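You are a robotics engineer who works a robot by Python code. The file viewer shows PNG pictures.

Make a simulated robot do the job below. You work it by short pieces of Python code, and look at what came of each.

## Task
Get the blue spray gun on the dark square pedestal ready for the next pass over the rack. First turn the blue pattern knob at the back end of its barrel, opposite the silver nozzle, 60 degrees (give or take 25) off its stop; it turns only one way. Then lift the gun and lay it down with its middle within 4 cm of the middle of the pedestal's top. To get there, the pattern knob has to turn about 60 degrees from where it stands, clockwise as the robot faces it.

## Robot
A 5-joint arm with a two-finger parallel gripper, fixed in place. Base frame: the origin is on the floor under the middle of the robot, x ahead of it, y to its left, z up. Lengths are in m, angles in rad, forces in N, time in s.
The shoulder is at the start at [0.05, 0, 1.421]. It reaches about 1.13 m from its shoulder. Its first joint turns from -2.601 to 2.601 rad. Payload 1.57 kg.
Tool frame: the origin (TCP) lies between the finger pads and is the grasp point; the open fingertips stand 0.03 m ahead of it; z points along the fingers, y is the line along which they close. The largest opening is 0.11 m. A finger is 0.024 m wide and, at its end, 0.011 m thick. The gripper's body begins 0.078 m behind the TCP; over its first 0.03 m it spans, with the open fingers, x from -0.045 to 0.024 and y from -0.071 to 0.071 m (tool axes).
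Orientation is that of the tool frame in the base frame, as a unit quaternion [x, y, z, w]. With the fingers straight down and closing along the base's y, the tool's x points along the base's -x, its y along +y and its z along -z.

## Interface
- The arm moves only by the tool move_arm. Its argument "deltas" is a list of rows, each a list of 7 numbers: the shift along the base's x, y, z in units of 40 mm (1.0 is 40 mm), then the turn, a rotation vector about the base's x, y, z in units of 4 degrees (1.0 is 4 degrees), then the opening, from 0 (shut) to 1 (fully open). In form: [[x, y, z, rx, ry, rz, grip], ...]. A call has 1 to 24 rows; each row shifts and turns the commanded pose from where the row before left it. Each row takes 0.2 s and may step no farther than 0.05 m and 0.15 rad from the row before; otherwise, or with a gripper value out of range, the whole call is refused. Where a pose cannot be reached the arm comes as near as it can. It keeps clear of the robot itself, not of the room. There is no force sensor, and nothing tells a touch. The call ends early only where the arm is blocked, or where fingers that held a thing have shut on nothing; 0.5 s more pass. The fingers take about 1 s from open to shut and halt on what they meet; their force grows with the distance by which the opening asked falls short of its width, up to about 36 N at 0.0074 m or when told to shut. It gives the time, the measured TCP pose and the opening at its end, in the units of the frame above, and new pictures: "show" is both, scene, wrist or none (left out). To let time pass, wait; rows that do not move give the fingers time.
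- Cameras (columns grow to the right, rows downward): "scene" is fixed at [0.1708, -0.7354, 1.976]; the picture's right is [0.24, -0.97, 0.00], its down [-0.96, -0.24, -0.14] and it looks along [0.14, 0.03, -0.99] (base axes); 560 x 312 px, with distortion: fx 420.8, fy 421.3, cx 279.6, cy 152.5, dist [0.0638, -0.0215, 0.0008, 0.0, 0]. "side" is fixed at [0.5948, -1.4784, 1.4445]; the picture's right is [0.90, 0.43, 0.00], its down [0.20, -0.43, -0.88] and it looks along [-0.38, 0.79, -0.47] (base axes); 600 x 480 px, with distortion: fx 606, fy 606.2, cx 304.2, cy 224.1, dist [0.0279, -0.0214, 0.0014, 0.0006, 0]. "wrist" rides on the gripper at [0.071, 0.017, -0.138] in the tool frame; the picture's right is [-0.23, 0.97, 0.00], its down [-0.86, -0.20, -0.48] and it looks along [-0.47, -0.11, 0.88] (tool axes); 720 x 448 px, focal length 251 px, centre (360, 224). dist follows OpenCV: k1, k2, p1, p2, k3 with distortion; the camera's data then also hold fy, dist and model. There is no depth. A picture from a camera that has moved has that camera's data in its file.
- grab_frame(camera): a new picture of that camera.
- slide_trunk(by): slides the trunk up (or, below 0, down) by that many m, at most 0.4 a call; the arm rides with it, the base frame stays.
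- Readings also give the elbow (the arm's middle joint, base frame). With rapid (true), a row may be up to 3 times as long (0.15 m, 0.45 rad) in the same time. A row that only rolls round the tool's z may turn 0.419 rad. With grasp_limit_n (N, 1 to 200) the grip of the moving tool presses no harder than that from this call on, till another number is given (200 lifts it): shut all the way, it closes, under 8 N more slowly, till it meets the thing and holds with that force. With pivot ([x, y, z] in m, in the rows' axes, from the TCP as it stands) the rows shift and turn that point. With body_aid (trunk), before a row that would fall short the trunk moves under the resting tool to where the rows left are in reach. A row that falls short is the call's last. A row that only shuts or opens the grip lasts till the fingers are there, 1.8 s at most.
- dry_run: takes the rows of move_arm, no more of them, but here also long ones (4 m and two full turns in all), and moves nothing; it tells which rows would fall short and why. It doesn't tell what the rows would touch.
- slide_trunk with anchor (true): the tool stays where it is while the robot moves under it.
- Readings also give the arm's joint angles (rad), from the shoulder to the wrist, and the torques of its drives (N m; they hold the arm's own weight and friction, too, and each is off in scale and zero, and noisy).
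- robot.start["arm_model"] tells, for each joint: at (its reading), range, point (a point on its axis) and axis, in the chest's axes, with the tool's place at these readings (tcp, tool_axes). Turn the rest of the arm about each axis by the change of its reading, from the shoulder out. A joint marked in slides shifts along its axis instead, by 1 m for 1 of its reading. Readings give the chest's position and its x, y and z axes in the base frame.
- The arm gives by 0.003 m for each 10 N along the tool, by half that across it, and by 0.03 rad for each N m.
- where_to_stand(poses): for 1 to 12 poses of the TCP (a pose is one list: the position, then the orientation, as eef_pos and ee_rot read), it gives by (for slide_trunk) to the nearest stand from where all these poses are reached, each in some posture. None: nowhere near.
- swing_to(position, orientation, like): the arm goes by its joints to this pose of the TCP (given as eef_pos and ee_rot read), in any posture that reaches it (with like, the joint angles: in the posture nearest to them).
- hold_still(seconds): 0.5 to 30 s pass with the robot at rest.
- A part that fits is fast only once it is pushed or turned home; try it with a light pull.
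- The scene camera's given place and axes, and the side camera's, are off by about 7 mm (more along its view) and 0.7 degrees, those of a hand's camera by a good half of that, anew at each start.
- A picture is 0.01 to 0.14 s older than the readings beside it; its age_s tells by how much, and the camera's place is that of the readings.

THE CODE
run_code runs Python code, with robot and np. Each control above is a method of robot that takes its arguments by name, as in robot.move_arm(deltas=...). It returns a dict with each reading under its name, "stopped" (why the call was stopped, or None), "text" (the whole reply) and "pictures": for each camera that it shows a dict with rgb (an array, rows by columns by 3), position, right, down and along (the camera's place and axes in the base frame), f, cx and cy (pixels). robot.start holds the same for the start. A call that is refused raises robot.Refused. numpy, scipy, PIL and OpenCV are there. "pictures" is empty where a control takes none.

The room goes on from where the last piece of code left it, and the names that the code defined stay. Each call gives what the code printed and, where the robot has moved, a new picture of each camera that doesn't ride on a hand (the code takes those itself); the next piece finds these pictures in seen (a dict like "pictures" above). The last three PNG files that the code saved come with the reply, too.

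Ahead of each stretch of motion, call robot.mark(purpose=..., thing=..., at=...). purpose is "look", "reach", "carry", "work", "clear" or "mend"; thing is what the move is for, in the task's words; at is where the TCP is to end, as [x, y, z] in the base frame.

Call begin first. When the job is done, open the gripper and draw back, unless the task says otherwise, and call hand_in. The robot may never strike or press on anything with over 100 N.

Request:
begin()

```text
The code runs in /workdir/runs/start0.
t: 0.0
eef_pos: [0.4267, -0.4518, 1.1829]
ee_rot: [0.0, 1.0, 0.0, 0.001]
gripper_width: 0.1099
joint angles: [0.876, 0.0, 0.0, 0.07, 0.0, -1.571, -0.876]
joint torques: [-0.02, -0.09, 0.12, 0.33, -0.03, 0.02, -0.02]
elbow: [0.363, -0.3756, 1.4214]
trunk travel left (down, up): [-0.916, 0.054]
chest position: [0.0001, -0.0007, 1.4214]
chest axes: [[1.0, 0.0, 0.0001], [0.0, 1.0, 0.0], [-0.0001, 0.0, 1.0]]
at 0 s; pictures: scene, side
```

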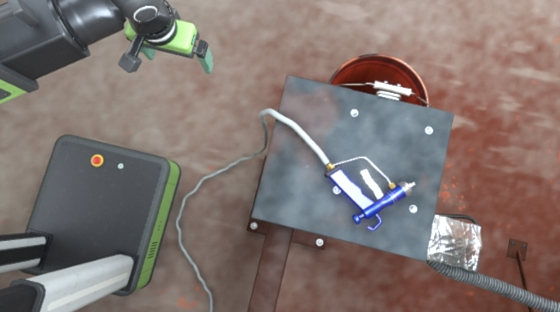

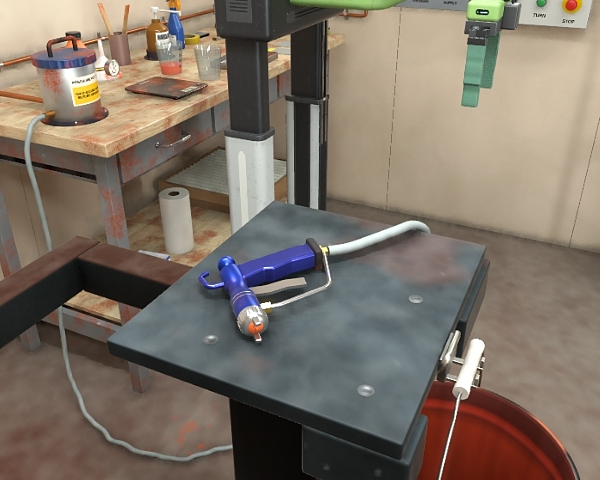

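```python
import pprint
s=robot.start
for k,v in s.items():
    if k!='pictures': print(k, ':', v)
for c,p in s['pictures'].items():
    print(c,{k:v for k,v in p.items() if k!='rgb'}, p['rgb'].shape)
from PIL import Image
def crop(p,box,sc,name):
    im=Image.fromarray(p['rgb']).crop(box); im=im.resize((im.width*sc,im.height*sc),Image.BICUBIC); im.save(name)
crop(s['pictures']['scene'],(240,50,470,280),5,'a.png')
crop(s['pictures']['side'],(180,210,360,360),7,'b.png')
w=robot.grab_frame(camera='wrist')
print(w['text'])
Image.fromarray(w['pictures']['wrist']['rgb']).save('c.png')
print(dir(robot))
```

```text
stopped : None
text : t: 0.0
eef_pos: [0.4267, -0.4518, 1.1829]
ee_rot: [0.0, 1.0, 0.0, 0.001]
gripper_width: 0.1099
joint angles: [0.876, 0.0, 0.0, 0.07, 0.0, -1.571, -0.876]
joint torques: [-0.02, -0.09, 0.12, 0.33, -0.03, 0.02, -0.02]
elbow: [0.363, -0.3756, 1.4214]
trunk travel left (down, up): [-0.916, 0.054]
chest position: [0.0001, -0.0007, 1.4214]
chest axes: [[1.0, 0.0, 0.0001], [0.0, 1.0, 0.0], [-0.0001, 0.0, 1.0]]
t : 0.0
eef_pos : [0.4267, -0.4518, 1.1829]
ee_rot : [0.0, 1.0, 0.0, 0.001]
gripper_width : 0.1099
joint angles : [0.876, 0.0, 0.0, 0.07, 0.0, -1.571, -0.876]
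joint torques : [-0.02, -0.09, 0.12, 0.33, -0.03, 0.02, -0.02]
elbow : [0.363, -0.3756, 1.4214]
trunk travel left (down, up) : [-0.916, 0.054]
chest position : [0.0001, -0.0007, 1.4214]
chest axes : [[1.0, 0.0, 0.0001], [0.0, 1.0, 0.0], [-0.0001, 0.0, 1.0]]
arm_model : {'at': [0.87581, 0.0, 0.0, 0.06894, -0.00017, -1.5708, -0.87563], 'range': [[-2.56563, 2.56563], [0.0, 0.0], [0.0, 0.0], [0.0, 0.38397], [-2.86234, 2.86234], [-2.00713, 2.00713], [-3.00197, 3.00197]], 'point': [[0.0502, 0.0, -0.1099], [0.0502, 0.0, 0.0001], [0.3064, -0.3072, 0.0001], [0.3634, -0.3755, 0.0001], [0.3634, -0.3755, 0.0001], [0.4274, -0.4523, 0.0001], [0.4274, -0.4523, -0.0649]], 'axis': [[-0.0001, 0.0, -1.0], [0.0, 0.0, 0.0], [0.0, 0.0, 0.0], [0.6404, -0.768, -0.0001], [0.6404, -0.768, -0.0001], [-0.768, -0.6404, 0.0002], [-0.0002, -0.0001, -1.0]], 'slides': [False, False, False, True, False, False, False], 'tcp': [0.4273, -0.4524, -0.2379], 'tool_axes': [[-1.0, 0.0001, 0.0002], [0.0001, 1.0, -0.0001], [-0.0002, -0.0001, -1.0]]}
scene {'position': array([ 0.1708, -0.7354,  1.976 ]), 'right': array([ 0.2418, -0.9703,  0.    ]), 'down': array([-0.9601, -0.2393, -0.1444]), 'along': array([ 0.1401,  0.0349, -0.9895]), 'f': 420.8, 'cx': 279.6, 'cy': 152.5, 'fy': 421.3, 'dist': array([ 0.0638, -0.0215,  0.0008,  0.    ,  0.    ]), 'model': 'radial', 'age_s': 0.079} (312, 560, 3)
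wrist {'position': array([ 0.3561, -0.4358,  1.3198]), 'right': array([ 2.279e-01,  9.737e-01, -4.000e-04]), 'down': array([ 0.8558, -0.2001,  0.4771]), 'along': array([ 0.4644, -0.1091, -0.8789]), 'f': 250.6, 'cx': 360.0, 'cy': 224.0, 'age_s': 0.038} (448, 720, 3)
side {'position': array([ 0.5948, -1.4784,  1.4445]), 'right': array([0.9019, 0.4319, 0.    ]), 'down': array([ 0.204 , -0.4261, -0.8814]), 'along': array([-0.3806,  0.7949, -0.4724]), 'f': 606.0, 'cx': 304.2, 'cy': 224.1, 'fy': 606.2, 'dist': array([ 0.0279, -0.0214,  0.0014,  0.0006,  0.    ]), 'model': 'radial', 'age_s': 0.13} (480, 600, 3)
taken
['Refused', '__class__', '__delattr__', '__dict__', '__dir__', '__doc__', '__eq__', '__firstlineno__', '__format__', '__ge__', '__getattr__', '__getattribute__', '__getstate__', '__gt__', '__hash__', '__init__', '__init_subclass__', '__le__', '__lt__', '__module__', '__ne__', '__new__', '__reduce__', '__reduce_ex__', '__repr__', '__setattr__', '__sizeof__', '__static_attributes__', '__str__', '__subclasshook__', '__weakref__', '_answer', '_n', 'start']
at 0 s; pictures: a.png, b.png, c.png
```

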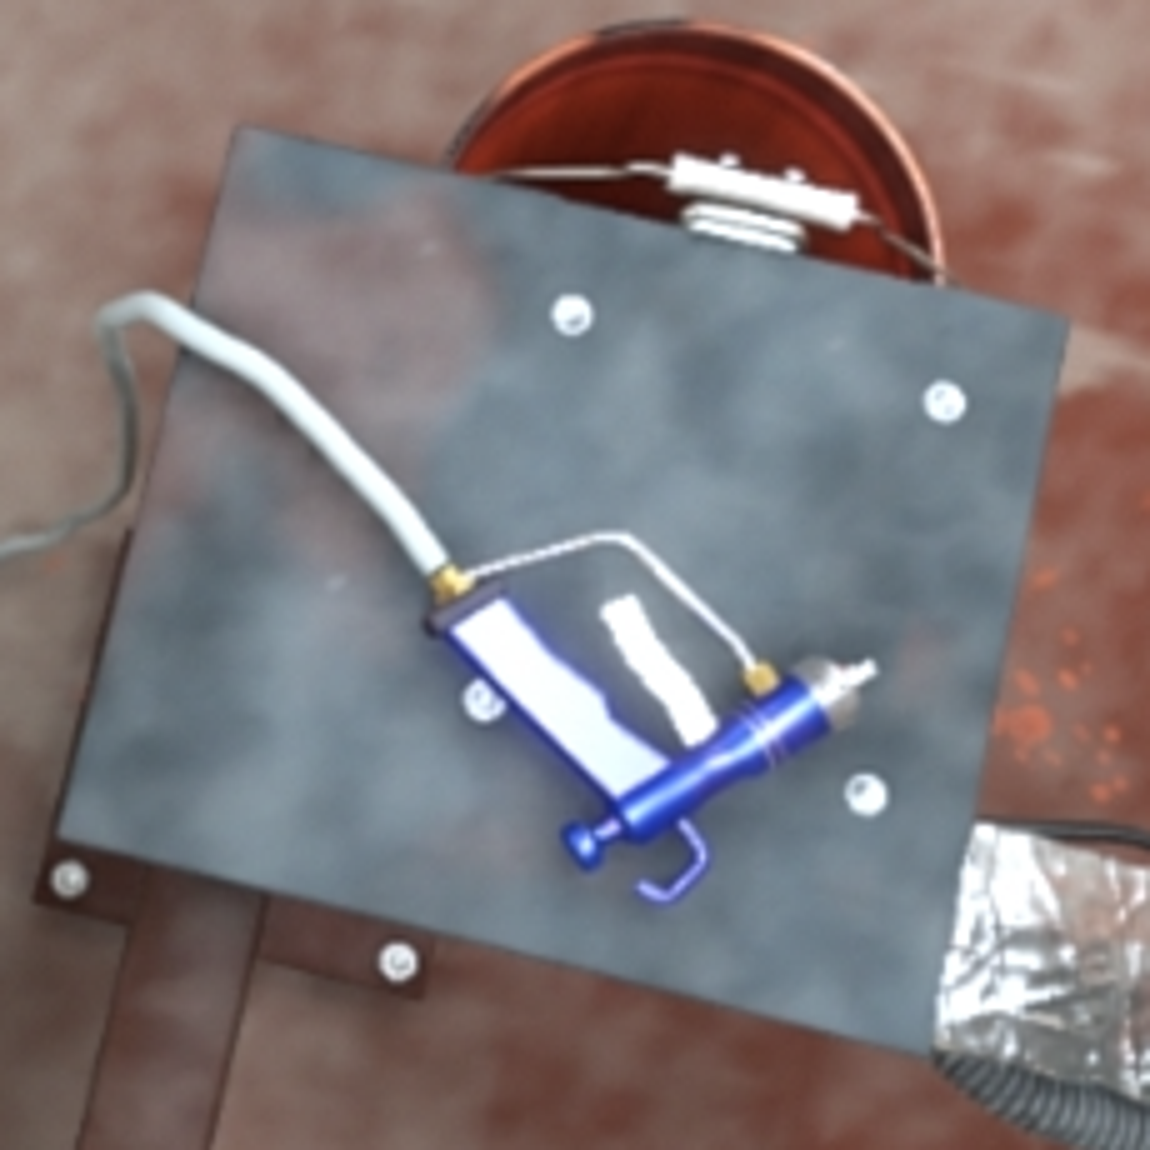

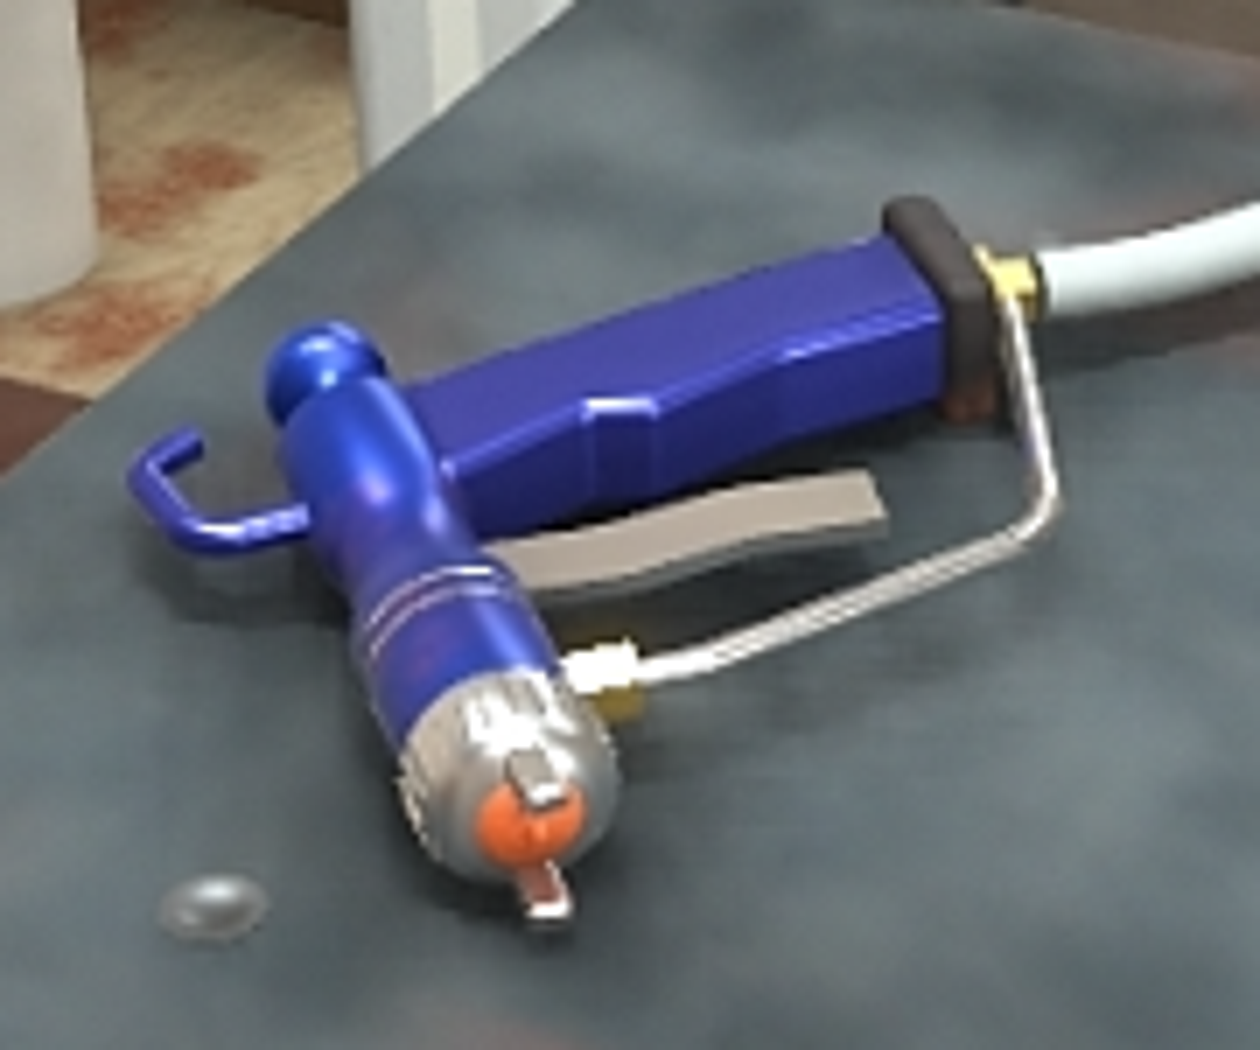

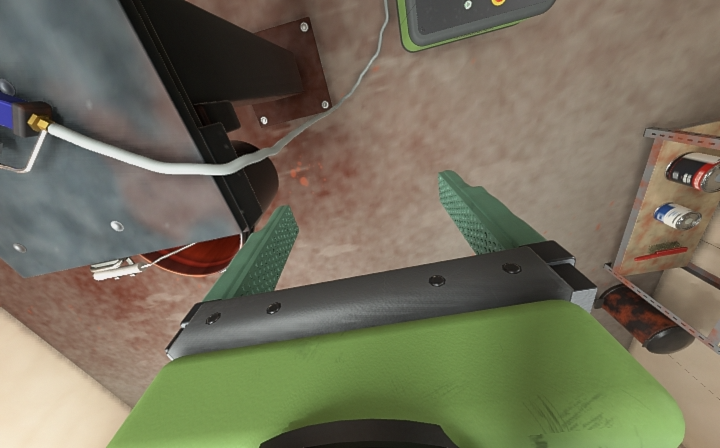

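```python
import cv2
from scipy.spatial.transform import Rotation as Rot
from scipy.optimize import least_squares
P=s['pictures']
def Kd(p):
    K=np.array([[p['f'],0,p['cx']],[0,p.get('fy',p['f']),p['cy']],[0,0,1]]); d=np.array(p.get('dist',np.zeros(5)),float); return K,d
def RR(p):
    R=np.array([p['right'],p['down'],p['along']],float); U,_,V=np.linalg.svd(R); return U@V
def ray(p,uv):
    K,d=Kd(p); x=cv2.undistortPoints(np.array([[uv]],float),K,d)[0,0]
    v=RR(p).T@np.array([x[0],x[1],1]); return np.array(p['position'],float),v/np.linalg.norm(v)
def proj(p,X):
    K,d=Kd(p); Xc=(np.atleast_2d(X)-p['position'])@RR(p).T
    return cv2.projectPoints(Xc,np.zeros(3),np.zeros(3),K,d)[0][:,0,:]
def tri(obs):
    A=np.zeros((3,3));b=np.zeros(3);rs=[]
    for p,uv in obs:
        o,v=ray(p,uv);M=np.eye(3)-np.outer(v,v);A+=M;b+=M@o;rs.append((o,M))
    X=np.linalg.solve(A,b); return X,[round(float(np.linalg.norm(M@(X-o))),4) for o,M in rs]
def onz(p,uv,z):
    o,v=ray(p,uv); return o+v*(z-o[2])/v[2]
np.set_printoptions(precision=4,suppress=True)
sc=lambda x,y:(240+x/5-.5,50+y/5-.5)
sd=lambda x,y:(180+x/7-.5,210+y/7-.5)
feat={'c_left_near':(sc(238,125),(486,245)),'c_far_front':(sc(1069,320),(404,447)),'c_far_back':(sc(932,1057),(107,340)),'c_near_back':(sc(58,835),(275,201)),
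'b1':(sc(572,314),(415.5,299)),'b2':(sc(944,402),(366,390)),'b3':(sc(866,794),sd(213,905)),
'knob':(sc(583,845),sd(325,378)),'brass':(sc(450,582),sd(1010,283)),'brass2':(sc(762,679),sd(605,678)),'bend':(sc(620,538),sd(1045,510)),'hook':(sc(668,897),sd(138,470)),'hooktip':(sc(640,886),sd(195,438)),'noz':(sc(872,666),sd(545,795))}
for k,(a,b) in feat.items(): print(k,*tri([(P['scene'],a),(P['side'],b)]))
crop(P['side'],(90,180,510,480),3,'a.png')
crop(P['wrist'],(0,0,300,300),4,'b.png')
```

```text
c_left_near [ 0.5004 -0.6718  0.9976] [0.0025, 0.0025]
c_far_front [ 0.5026 -1.0764  0.993 ] [0.0026, 0.0026]
c_far_back [ 0.1513 -1.0779  0.9974] [0.0005, 0.0005]
c_near_back [ 0.1517 -0.6721  0.9962] [0.0022, 0.0022]
b1 [ 0.4472 -0.8483  0.9981] [0.0017, 0.0017]
b2 [ 0.4473 -1.0264  0.9978] [0.0015, 0.0015]
b3 [ 0.2582 -1.027   0.999 ] [0.0004, 0.0004]
knob [ 0.2036 -0.904   1.0167] [0.0005, 0.0005]
brass [ 0.3062 -0.8188  1.0182] [0.0024, 0.0024]
brass2 [ 0.2969 -0.9659  1.0165] [0.0017, 0.0017]
bend [ 0.3447 -0.8896  1.0185] [0.0023, 0.0023]
hook [ 0.1901 -0.9457  1.0168] [0.0, 0.0]
hooktip [ 0.1925 -0.9322  1.0166] [0.0009, 0.0009]
noz [ 0.3121 -1.0101  1.0274] [0.0005, 0.0005]
at 0 s; pictures: a.png, b.png
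```

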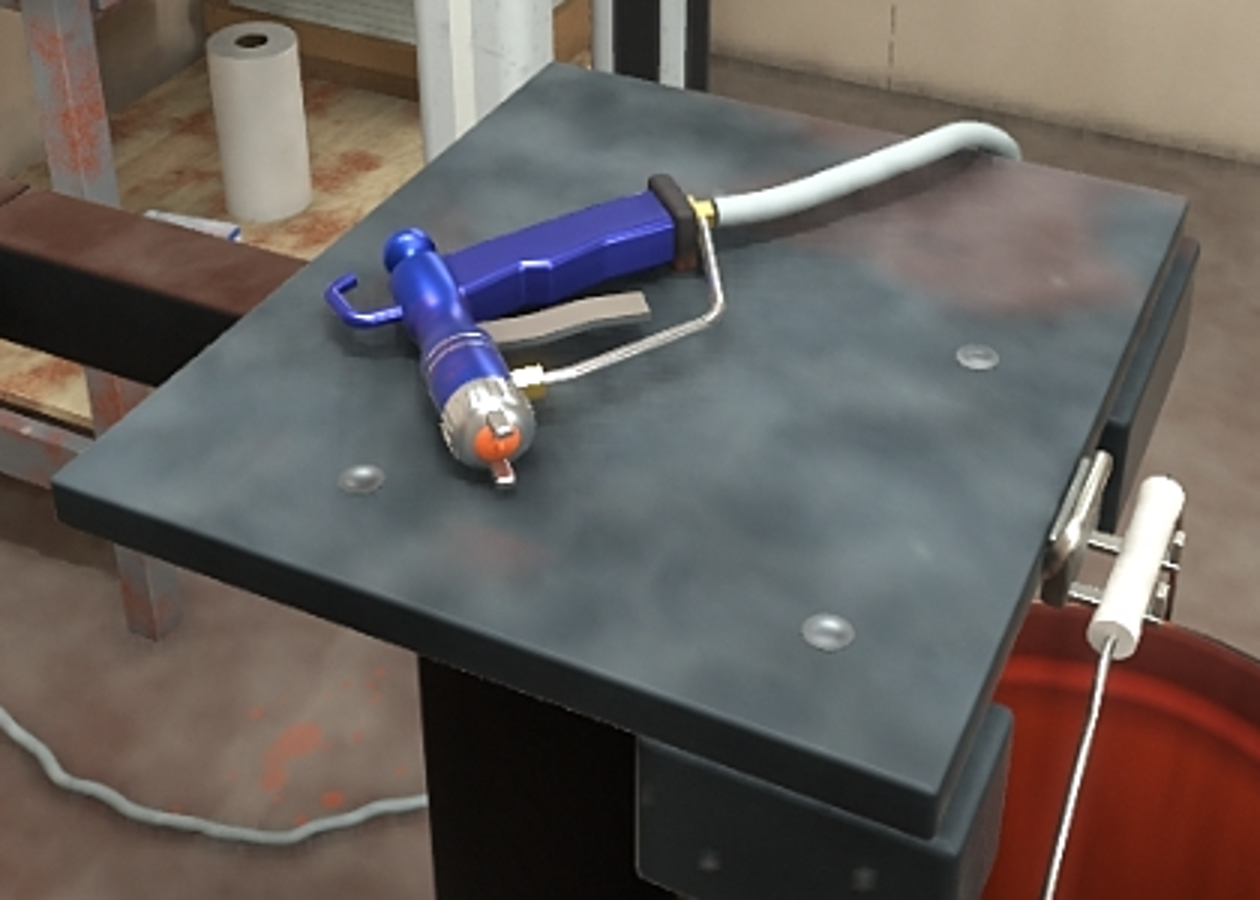

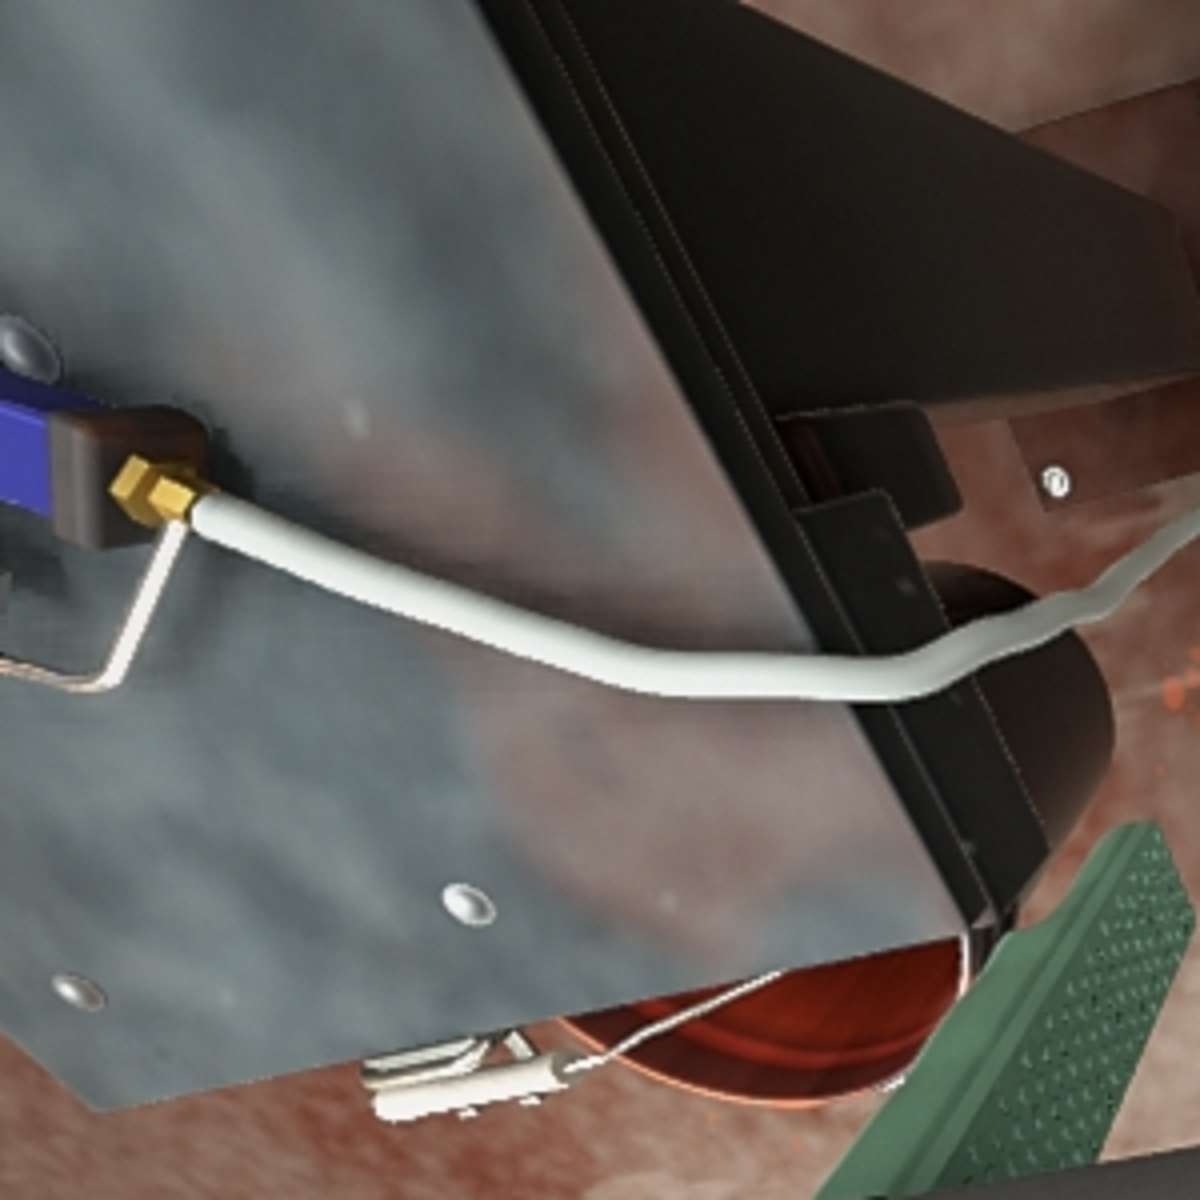

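```python
crop(P['side'],(440,0,540,120),8,'a.png')
crop(P['wrist'],(190,150,560,320),4,'b.png')
crop(P['scene'],(320,150,425,240),12,'c.png')
Z=np.array([0,0,1.])
def frame(yaw,th,ph):
    a=np.array([np.cos(yaw),np.sin(yaw),0]); n=np.cross(Z,a)
    z=np.cos(th)*a-np.sin(th)*Z; y=n; x=np.cross(y,z)
    return Rot.from_rotvec(a*ph)*Rot.from_matrix(np.c_[x,y,z])
Kn=np.array([0.2036,-0.904,1.0167]); yaw=np.radians(-44.3)
for th in (45,55,65,70):
    for ph in (-30,0,30):
        R=frame(yaw,np.radians(th),np.radians(ph)); p=Kn-R.apply([0,0,0.027])
        wc=p-R.apply([0,0,0.238])
        r=robot.where_to_stand(poses=[list(p)+list(R.as_quat())])
        print(th,ph,wc,np.hypot(wc[0]-.05,wc[1]).round(3),r['text'])
print(robot.dry_run(deltas=[[0,0,-0.5,0,0,0,1]]*10)['text'])
print(robot.dry_run(deltas=[[0,0,0.5,0,0,0,1]]*4)['text'])
```

```text
45 -30 [ 0.1349 -0.7061  1.179 ] 0.711 by: None
45 0 [ 0.0695 -0.7731  1.2041] 0.773 by: None
45 30 [ 0.0041 -0.8402  1.179 ] 0.841 by: None
55 -30 [ 0.1706 -0.7202  1.2047] 0.73 by: None
55 0 [ 0.0948 -0.7978  1.2338] 0.799 by: None
55 30 [ 0.019  -0.8755  1.2047] 0.876 by: None
65 -30 [ 0.2073 -0.7398  1.2247] 0.756 by: None
65 0 [ 0.1234 -0.8258  1.2569] 0.829 by: None
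65 30 [ 0.0396 -0.9117  1.2247] 0.912 by: None
70 -30 [ 0.2257 -0.7516  1.2324] 0.772 by: None
70 0 [ 0.1387 -0.8407  1.2657] 0.845 by: None
70 30 [ 0.0518 -0.9298  1.2324] 0.93 by: None
would fall short: row 1, 2, 3, 4, 5, 6, 7, 8, 9, 10 (row 1: the arm can't take that pose from this posture; short by 0.02 m and 0.0 rad; the last pose is in reach with the trunk moved by -0.2 m; with body_aid the robot looks for a place from which the rows are in reach)
would fall short: row 1, 2, 3, 4 (row 1: the arm can't take that pose from this posture; short by 0.02 m and 0.0 rad; no clear posture reaches the last pose from here; with body_aid the robot looks for a place from which the rows are in reach)
at 0 s; pictures: scene, side, a.png, b.png, c.png
```

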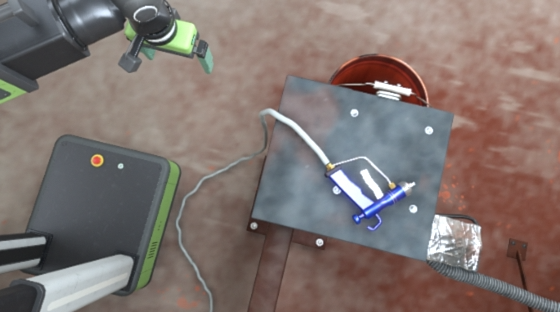

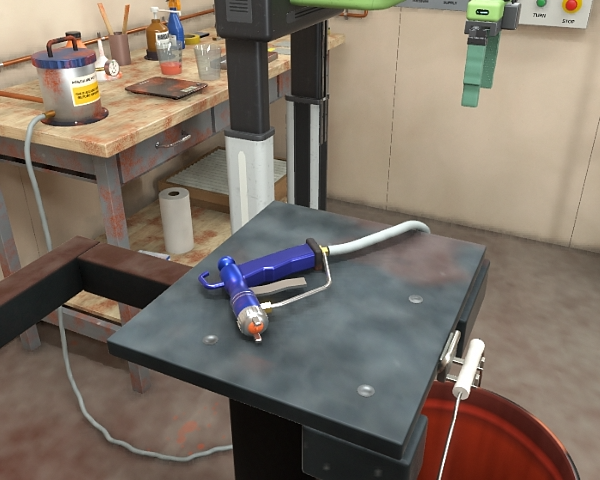

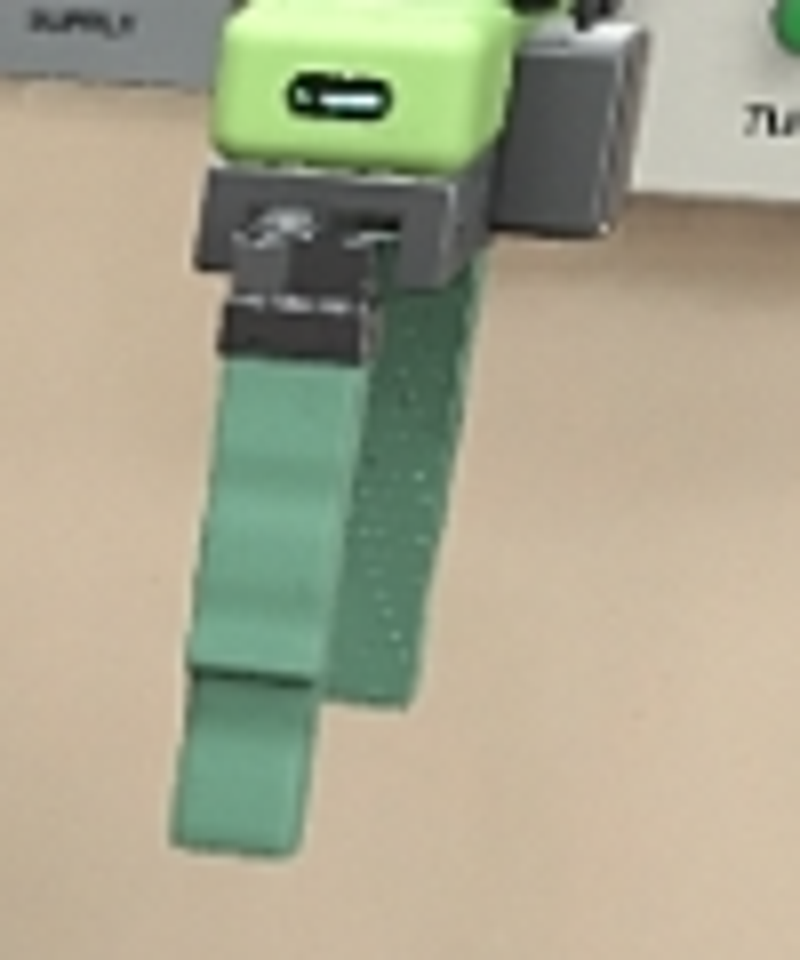

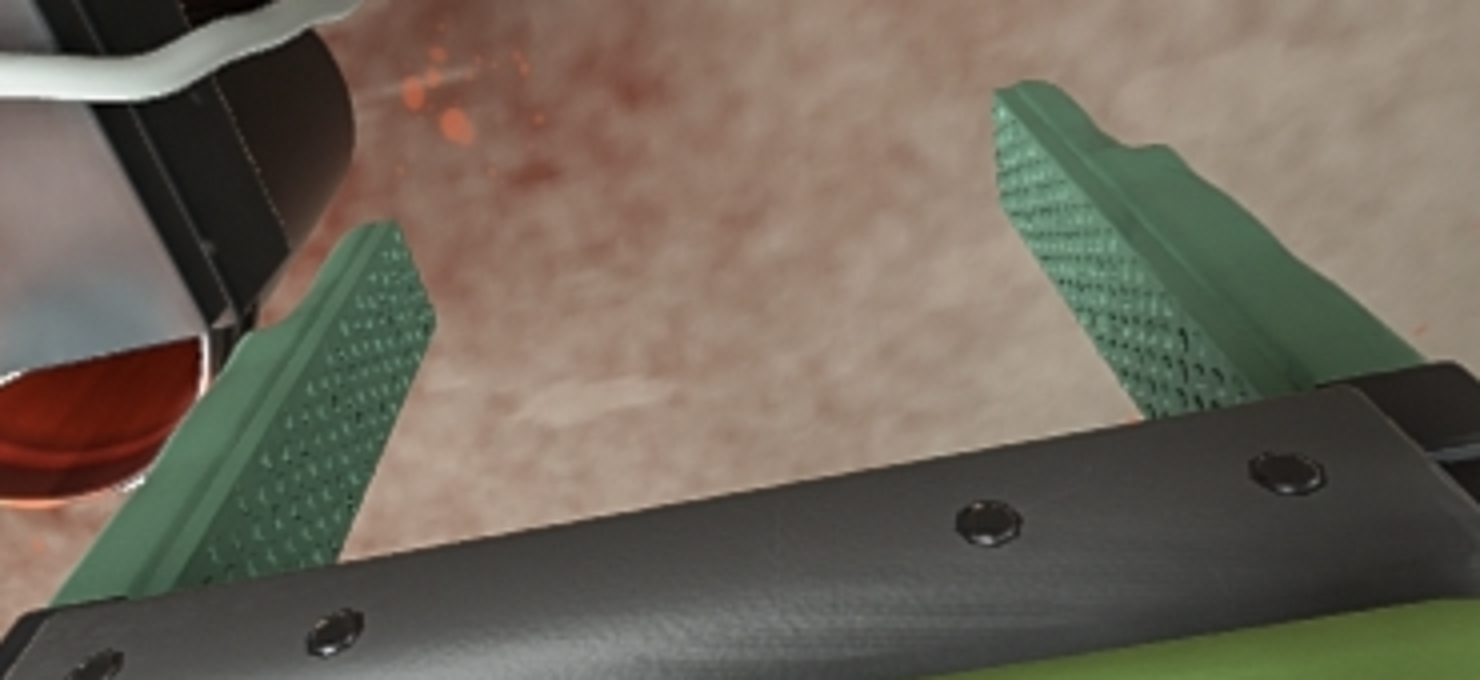

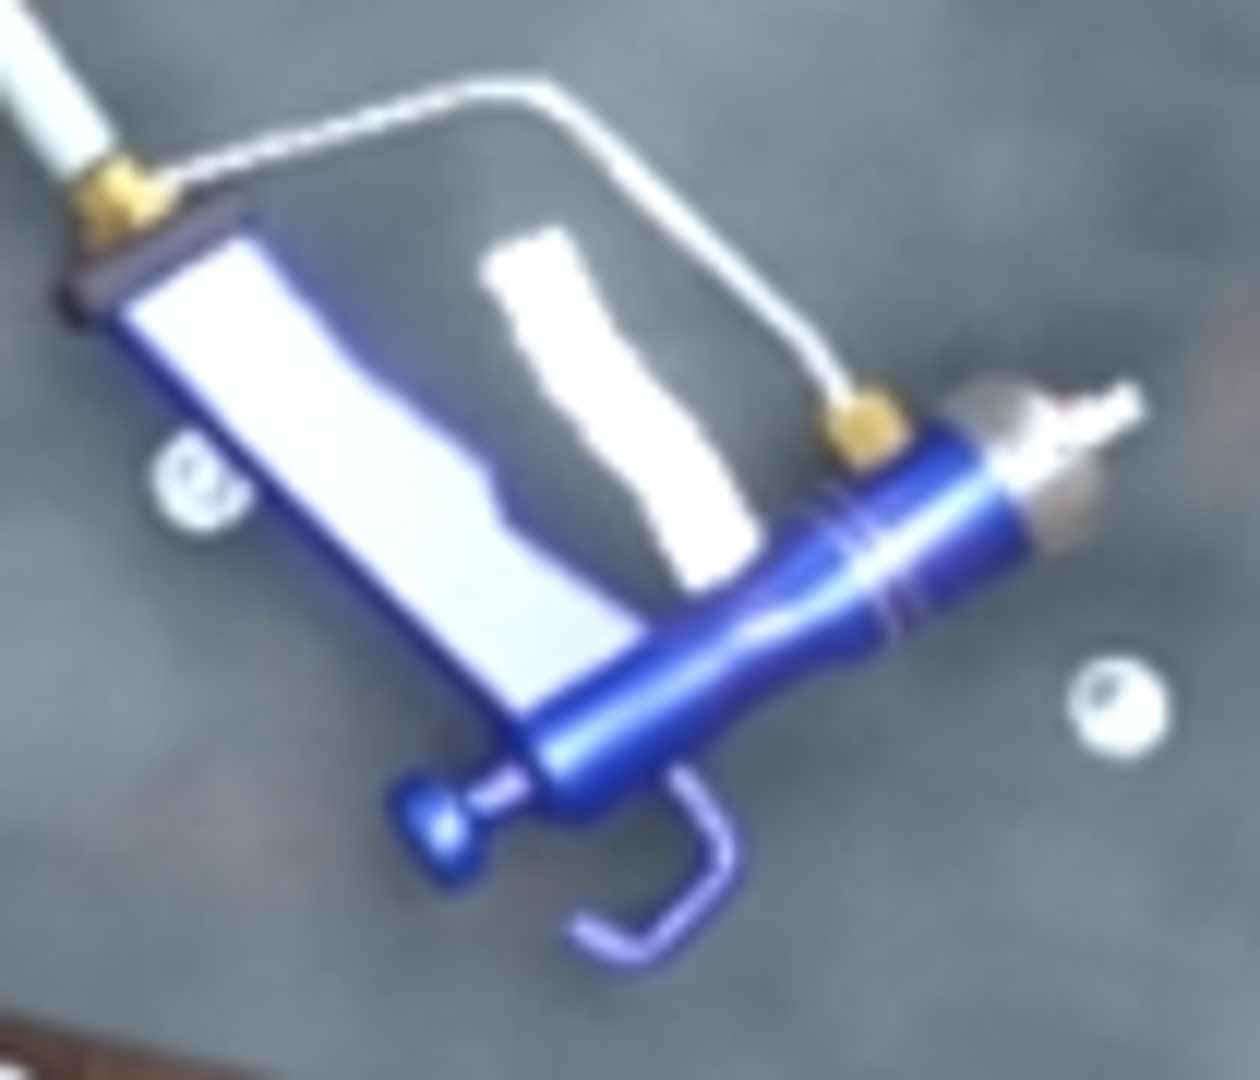

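```python
for z in (0.7,0.75,0.8,0.85,0.9):
    print(z,onz(P['scene'],sc(210,1150),z),onz(P['scene'],sc(85,1150),z),onz(P['side'],(160,285),z),onz(P['side'],(190,268),z))
L=0.238
from scipy.spatial.transform import Slerp
cur={'p':np.array([0.4270,-0.4523,1.1832]),'R':Rot.from_quat([0,1,0,0])}
def wc_of(p,R): return p-R.apply([0,0,L])
def rows_for(poses,grips,start=None):
    st=start or cur; p,R=st['p'],st['R']; rows=[]
    for (p2,R2),g in zip(poses,grips):
        rows.append([float(v) for v in list((p2-p)/0.04)+list(np.degrees((R2*R.inv()).as_rotvec())/4)+[g]]); p,R=p2,R2
    return rows
def ease(n):
    t=np.arange(1,n+1)/n; return t*t*(3-2*t)
def path_to(xy,R2,n,start=None):
    st=start or cur; w0=wc_of(st['p'],st['R']); sl=Slerp([0,1],Rot.concatenate([st['R'],R2])); out=[]
    for u in ease(n):
        R=sl(min(u,1)); p=np.zeros(3); p[:2]=st['p'][:2]*(1-u)+np.array(xy[:2])*u; p[2]=w0[2]+R.apply([0,0,L])[2]; out.append((p,R))
    return out
def stats(rows):
    r=np.array(rows); return np.linalg.norm(r[:,:3],axis=1).max()*.04, np.radians(np.linalg.norm(r[:,3:6],axis=1).max()*4)
a=np.array([np.cos(yaw),np.sin(yaw),0]); n=np.cross(Z,a)
R0=frame(yaw,np.radians(33),np.radians(-28))
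kt=np.array([0.007,0,0.024])
pg=Kn-R0.apply(kt); print(pg,wc_of(pg,R0))
pre=pg-a*0.035
poses=path_to(pre,R0,18); grips=list(1+(0.04/0.11-1)*ease(18))
rows=rows_for(poses,grips); print(stats(rows),poses[-1][0])
print([round(float(np.hypot(*(wc_of(p,R)[:2]-[.05,0]))),3) for p,R in poses])
print(robot.dry_run(deltas=rows)['text'])
# fingertip check in wrist camera
for y in (-.055,.055):
    for x in (-.012,.012):
        print(x,y,(proj(P['wrist'],np.array(s['eef_pos'])+Rot.from_quat(s['ee_rot']).apply([x,y,.03]))[0]+.5-[190,150])*4)
```

```text
0.7 [-0.0101 -0.7862  0.7   ] [-0.0277 -0.7154  0.7   ] [-0.168  -0.6158  0.7   ] [-0.1491 -0.5302  0.7   ]
0.75 [-0.003  -0.7842  0.75  ] [-0.0199 -0.7162  0.75  ] [-0.1167 -0.6738  0.75  ] [-0.0992 -0.5939  0.75  ]
0.8 [ 0.0041 -0.7822  0.8   ] [-0.0121 -0.717   0.8   ] [-0.0655 -0.7317  0.8   ] [-0.0492 -0.6575  0.8   ]
0.85 [ 0.0111 -0.7802  0.85  ] [-0.0044 -0.7178  0.85  ] [-0.0143 -0.7896  0.85  ] [ 0.0008 -0.7212  0.85  ]
0.9 [ 0.0182 -0.7783  0.9   ] [ 0.0034 -0.7185  0.9   ] [ 0.0369 -0.8476  0.9   ] [ 0.0507 -0.7849  0.9   ]
[ 0.1981 -0.8862  1.0334] [ 0.0978 -0.7033  1.1479]
(np.float64(0.041647612040279405), np.float64(0.09722103081843585)) [ 0.1731 -0.8618  1.3067]
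[0.588, 0.585, 0.582, 0.579, 0.576, 0.575, 0.576, 0.58, 0.586, 0.596, 0.607, 0.621, 0.634, 0.648, 0.66, 0.67, 0.677, 0.679]
every row is in reach
-0.012 -0.055 [420.8775 325.7471]
0.012 -0.055 [374.7433 214.0032]
-0.012 0.055 [997.3745 205.5513]
0.012 0.055 [985.7013  78.0408]
at 0 s; pictures: scene, side
```

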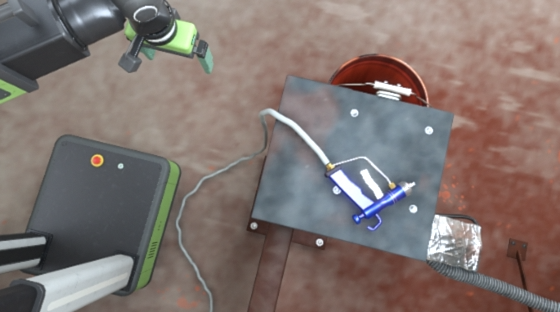

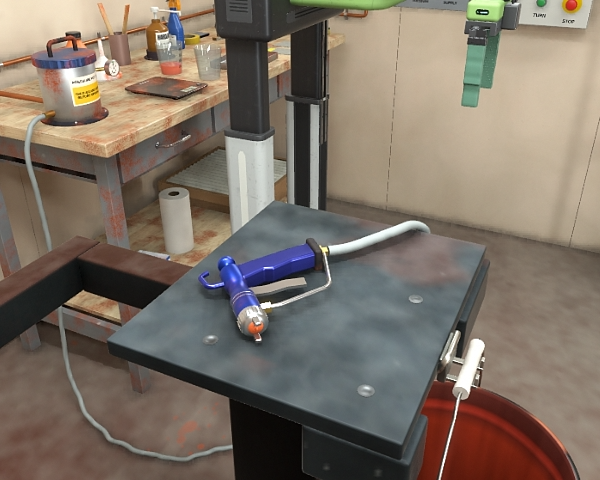

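```python
def go(poses,grips,**kw):
    rows=rows_for(poses,grips); r=robot.move_arm(deltas=rows,**kw)
    cur['p'],cur['R']=poses[-1][0].copy(),poses[-1][1]; rep(r); return r
def rep(r):
    print(r['text']); print('stopped',r['stopped'],'err p',np.array(r['eef_pos'])-cur['p'],'err R deg',np.degrees((Rot.from_quat(r['ee_rot'])*cur['R'].inv()).as_rotvec()))
def trunk(by):
    r=robot.slide_trunk(by=float(by)); cur['p']=cur['p']+[0,0,by]; rep(r); return r
def shot(c): return robot.grab_frame(camera=c)['pictures'][c]
robot.mark(purpose='reach',thing='blue pattern knob',at=[float(v) for v in pg])
r1=go(poses,grips)
W1=shot('wrist');S1=shot('scene');D1=shot('side')
r2=trunk(-0.235)
W2=shot('wrist');S2=shot('scene');D2=shot('side')
crop(W1,(0,0,720,448),2,'a.png');crop(W2,(0,0,720,448),2,'b.png')
```

```text
t: 4.2
eef_pos: [0.1728, -0.8607, 1.3058]
ee_rot: [0.215, 0.834, -0.371, 0.348]
gripper_width: 0.0392
joint angles: [1.538, 0.0, 0.0, 0.159, 0.688, -0.675, -1.375]
joint torques: [-0.02, -0.09, 0.13, -0.5, 0.49, 0.72, -0.05]
elbow: [0.0684, -0.5781, 1.4204]
joints allow a turn about the tool's z of: [4.363, -1.571]
trunk travel left (down, up): [-0.916, 0.054]
chest position: [-0.0, -0.0008, 1.4214]
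chest axes: [[1.0, 0.0, 0.0002], [0.0, 1.0, 0.0], [-0.0002, 0.0, 1.0]]
stopped None err p [-0.0003  0.0011 -0.0009] err R deg [ 0.1077  0.0612 -0.0316]
t: 7.3
eef_pos: [0.1728, -0.8607, 1.0719]
ee_rot: [0.215, 0.834, -0.371, 0.348]
gripper_width: 0.0392
joint angles: [1.538, 0.0, 0.0, 0.159, 0.688, -0.674, -1.375]
joint torques: [0.35, -0.1, 0.11, 0.32, 0.45, 0.65, -0.05]
elbow: [0.0678, -0.5768, 1.1837]
trunk travel left (down, up): [-0.681, 0.289]
chest position: [-0.0004, -0.0, 1.1872]
chest axes: [[1.0, 0.0, 0.0002], [0.0, 1.0, 0.0], [-0.0002, 0.0, 1.0]]
stopped None err p [-0.0003  0.0011  0.0002] err R deg [ 0.1077  0.0612 -0.0316]
at 7 s; pictures: scene, side, a.png, b.png
```

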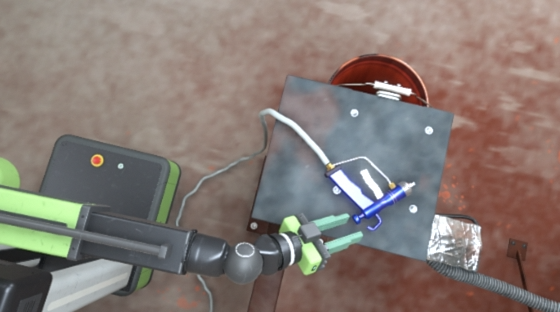

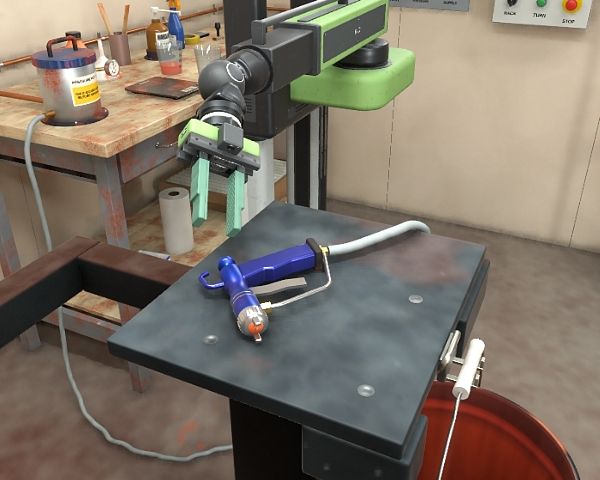

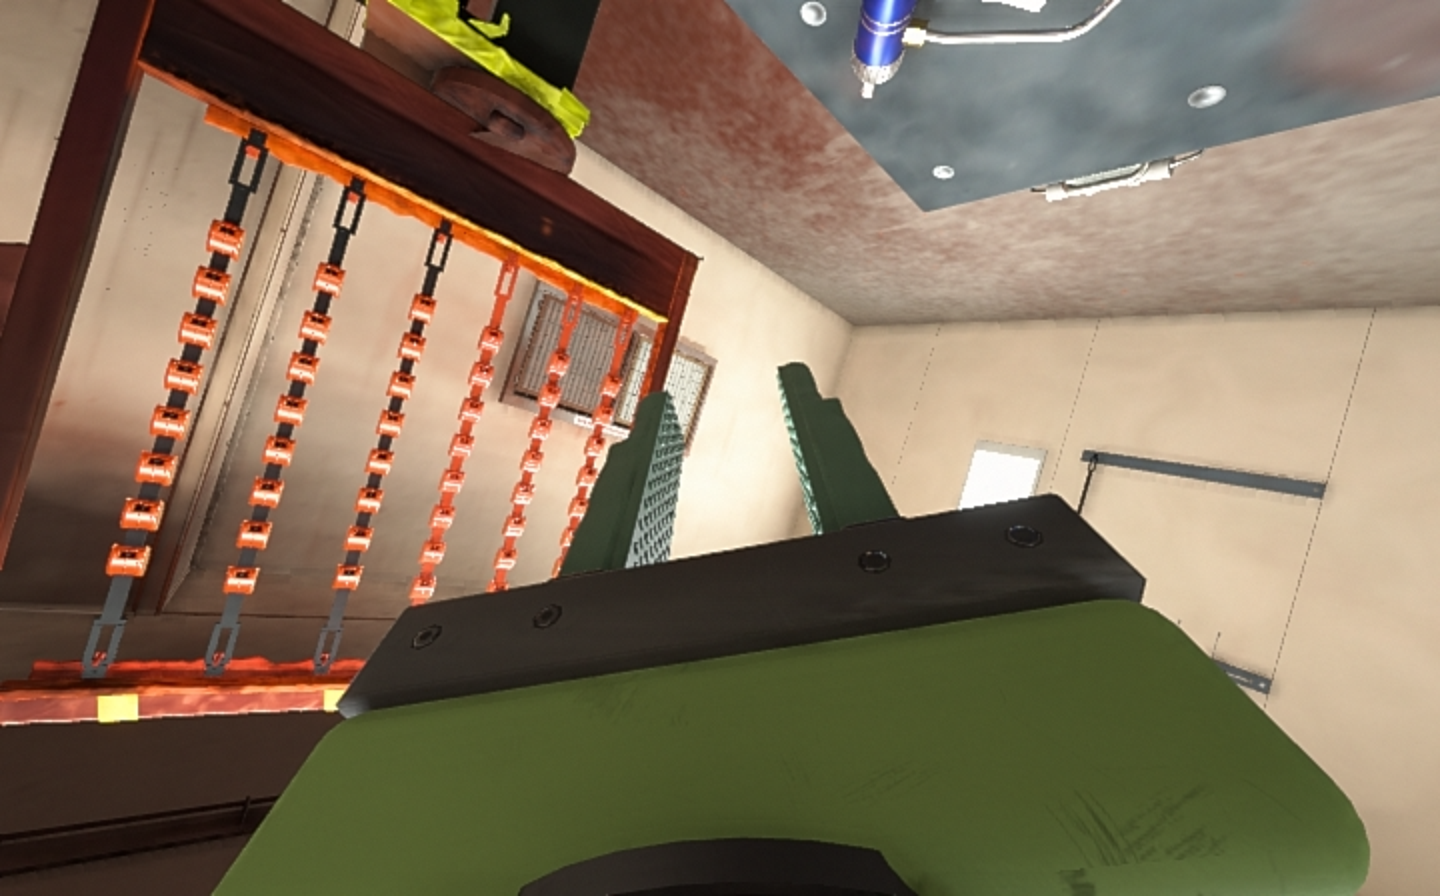

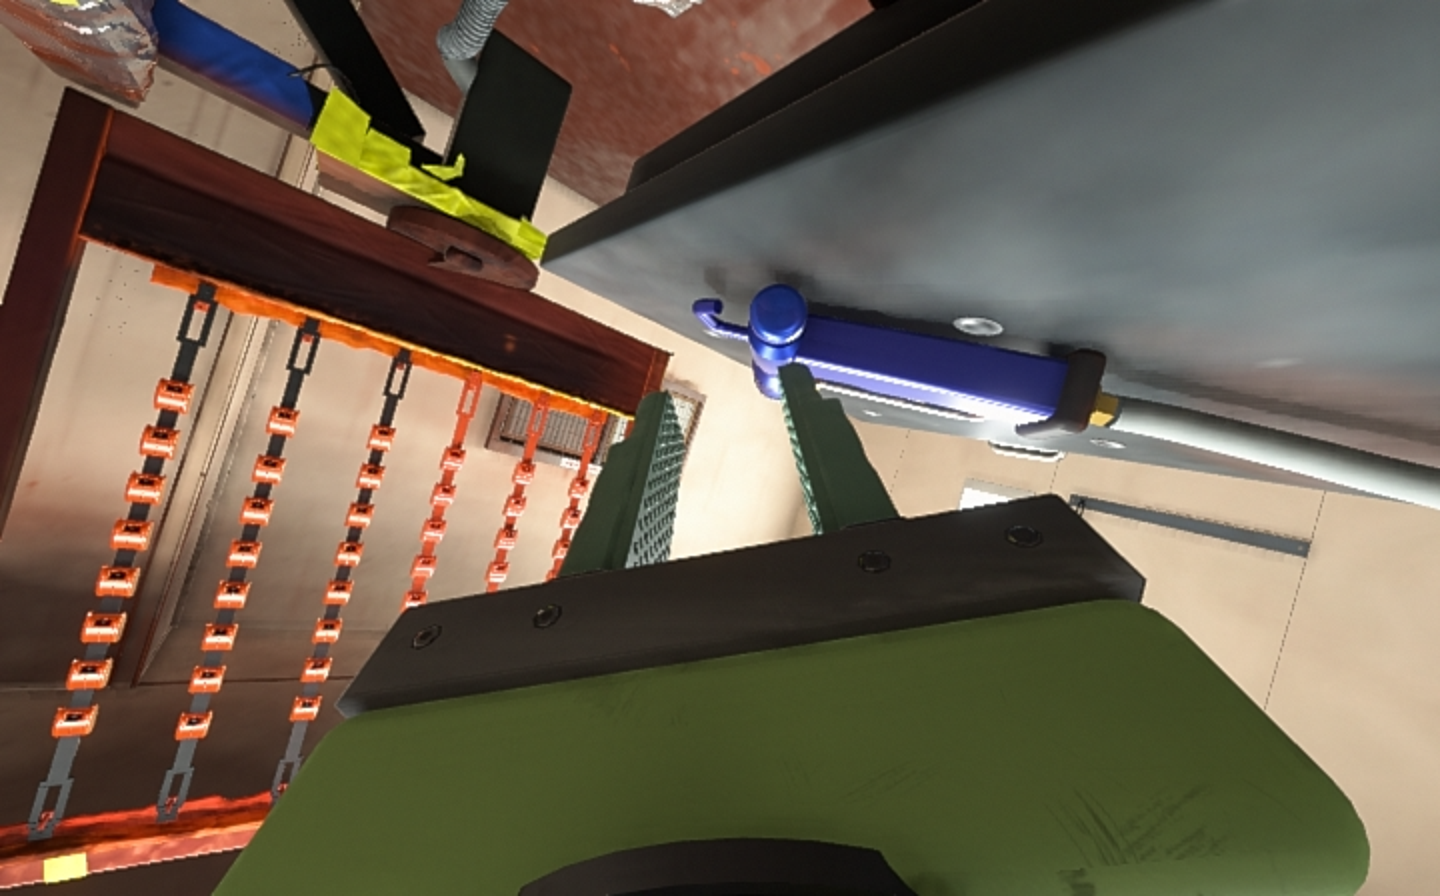

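```python
crop(W2,(310,125,430,235),10,'a.png')
crop(S2,(315,195,395,260),15,'b.png')
crop(D2,(180,200,280,300),12,'c.png')
```

```text
at 7 s; pictures: a.png, b.png, c.png
```

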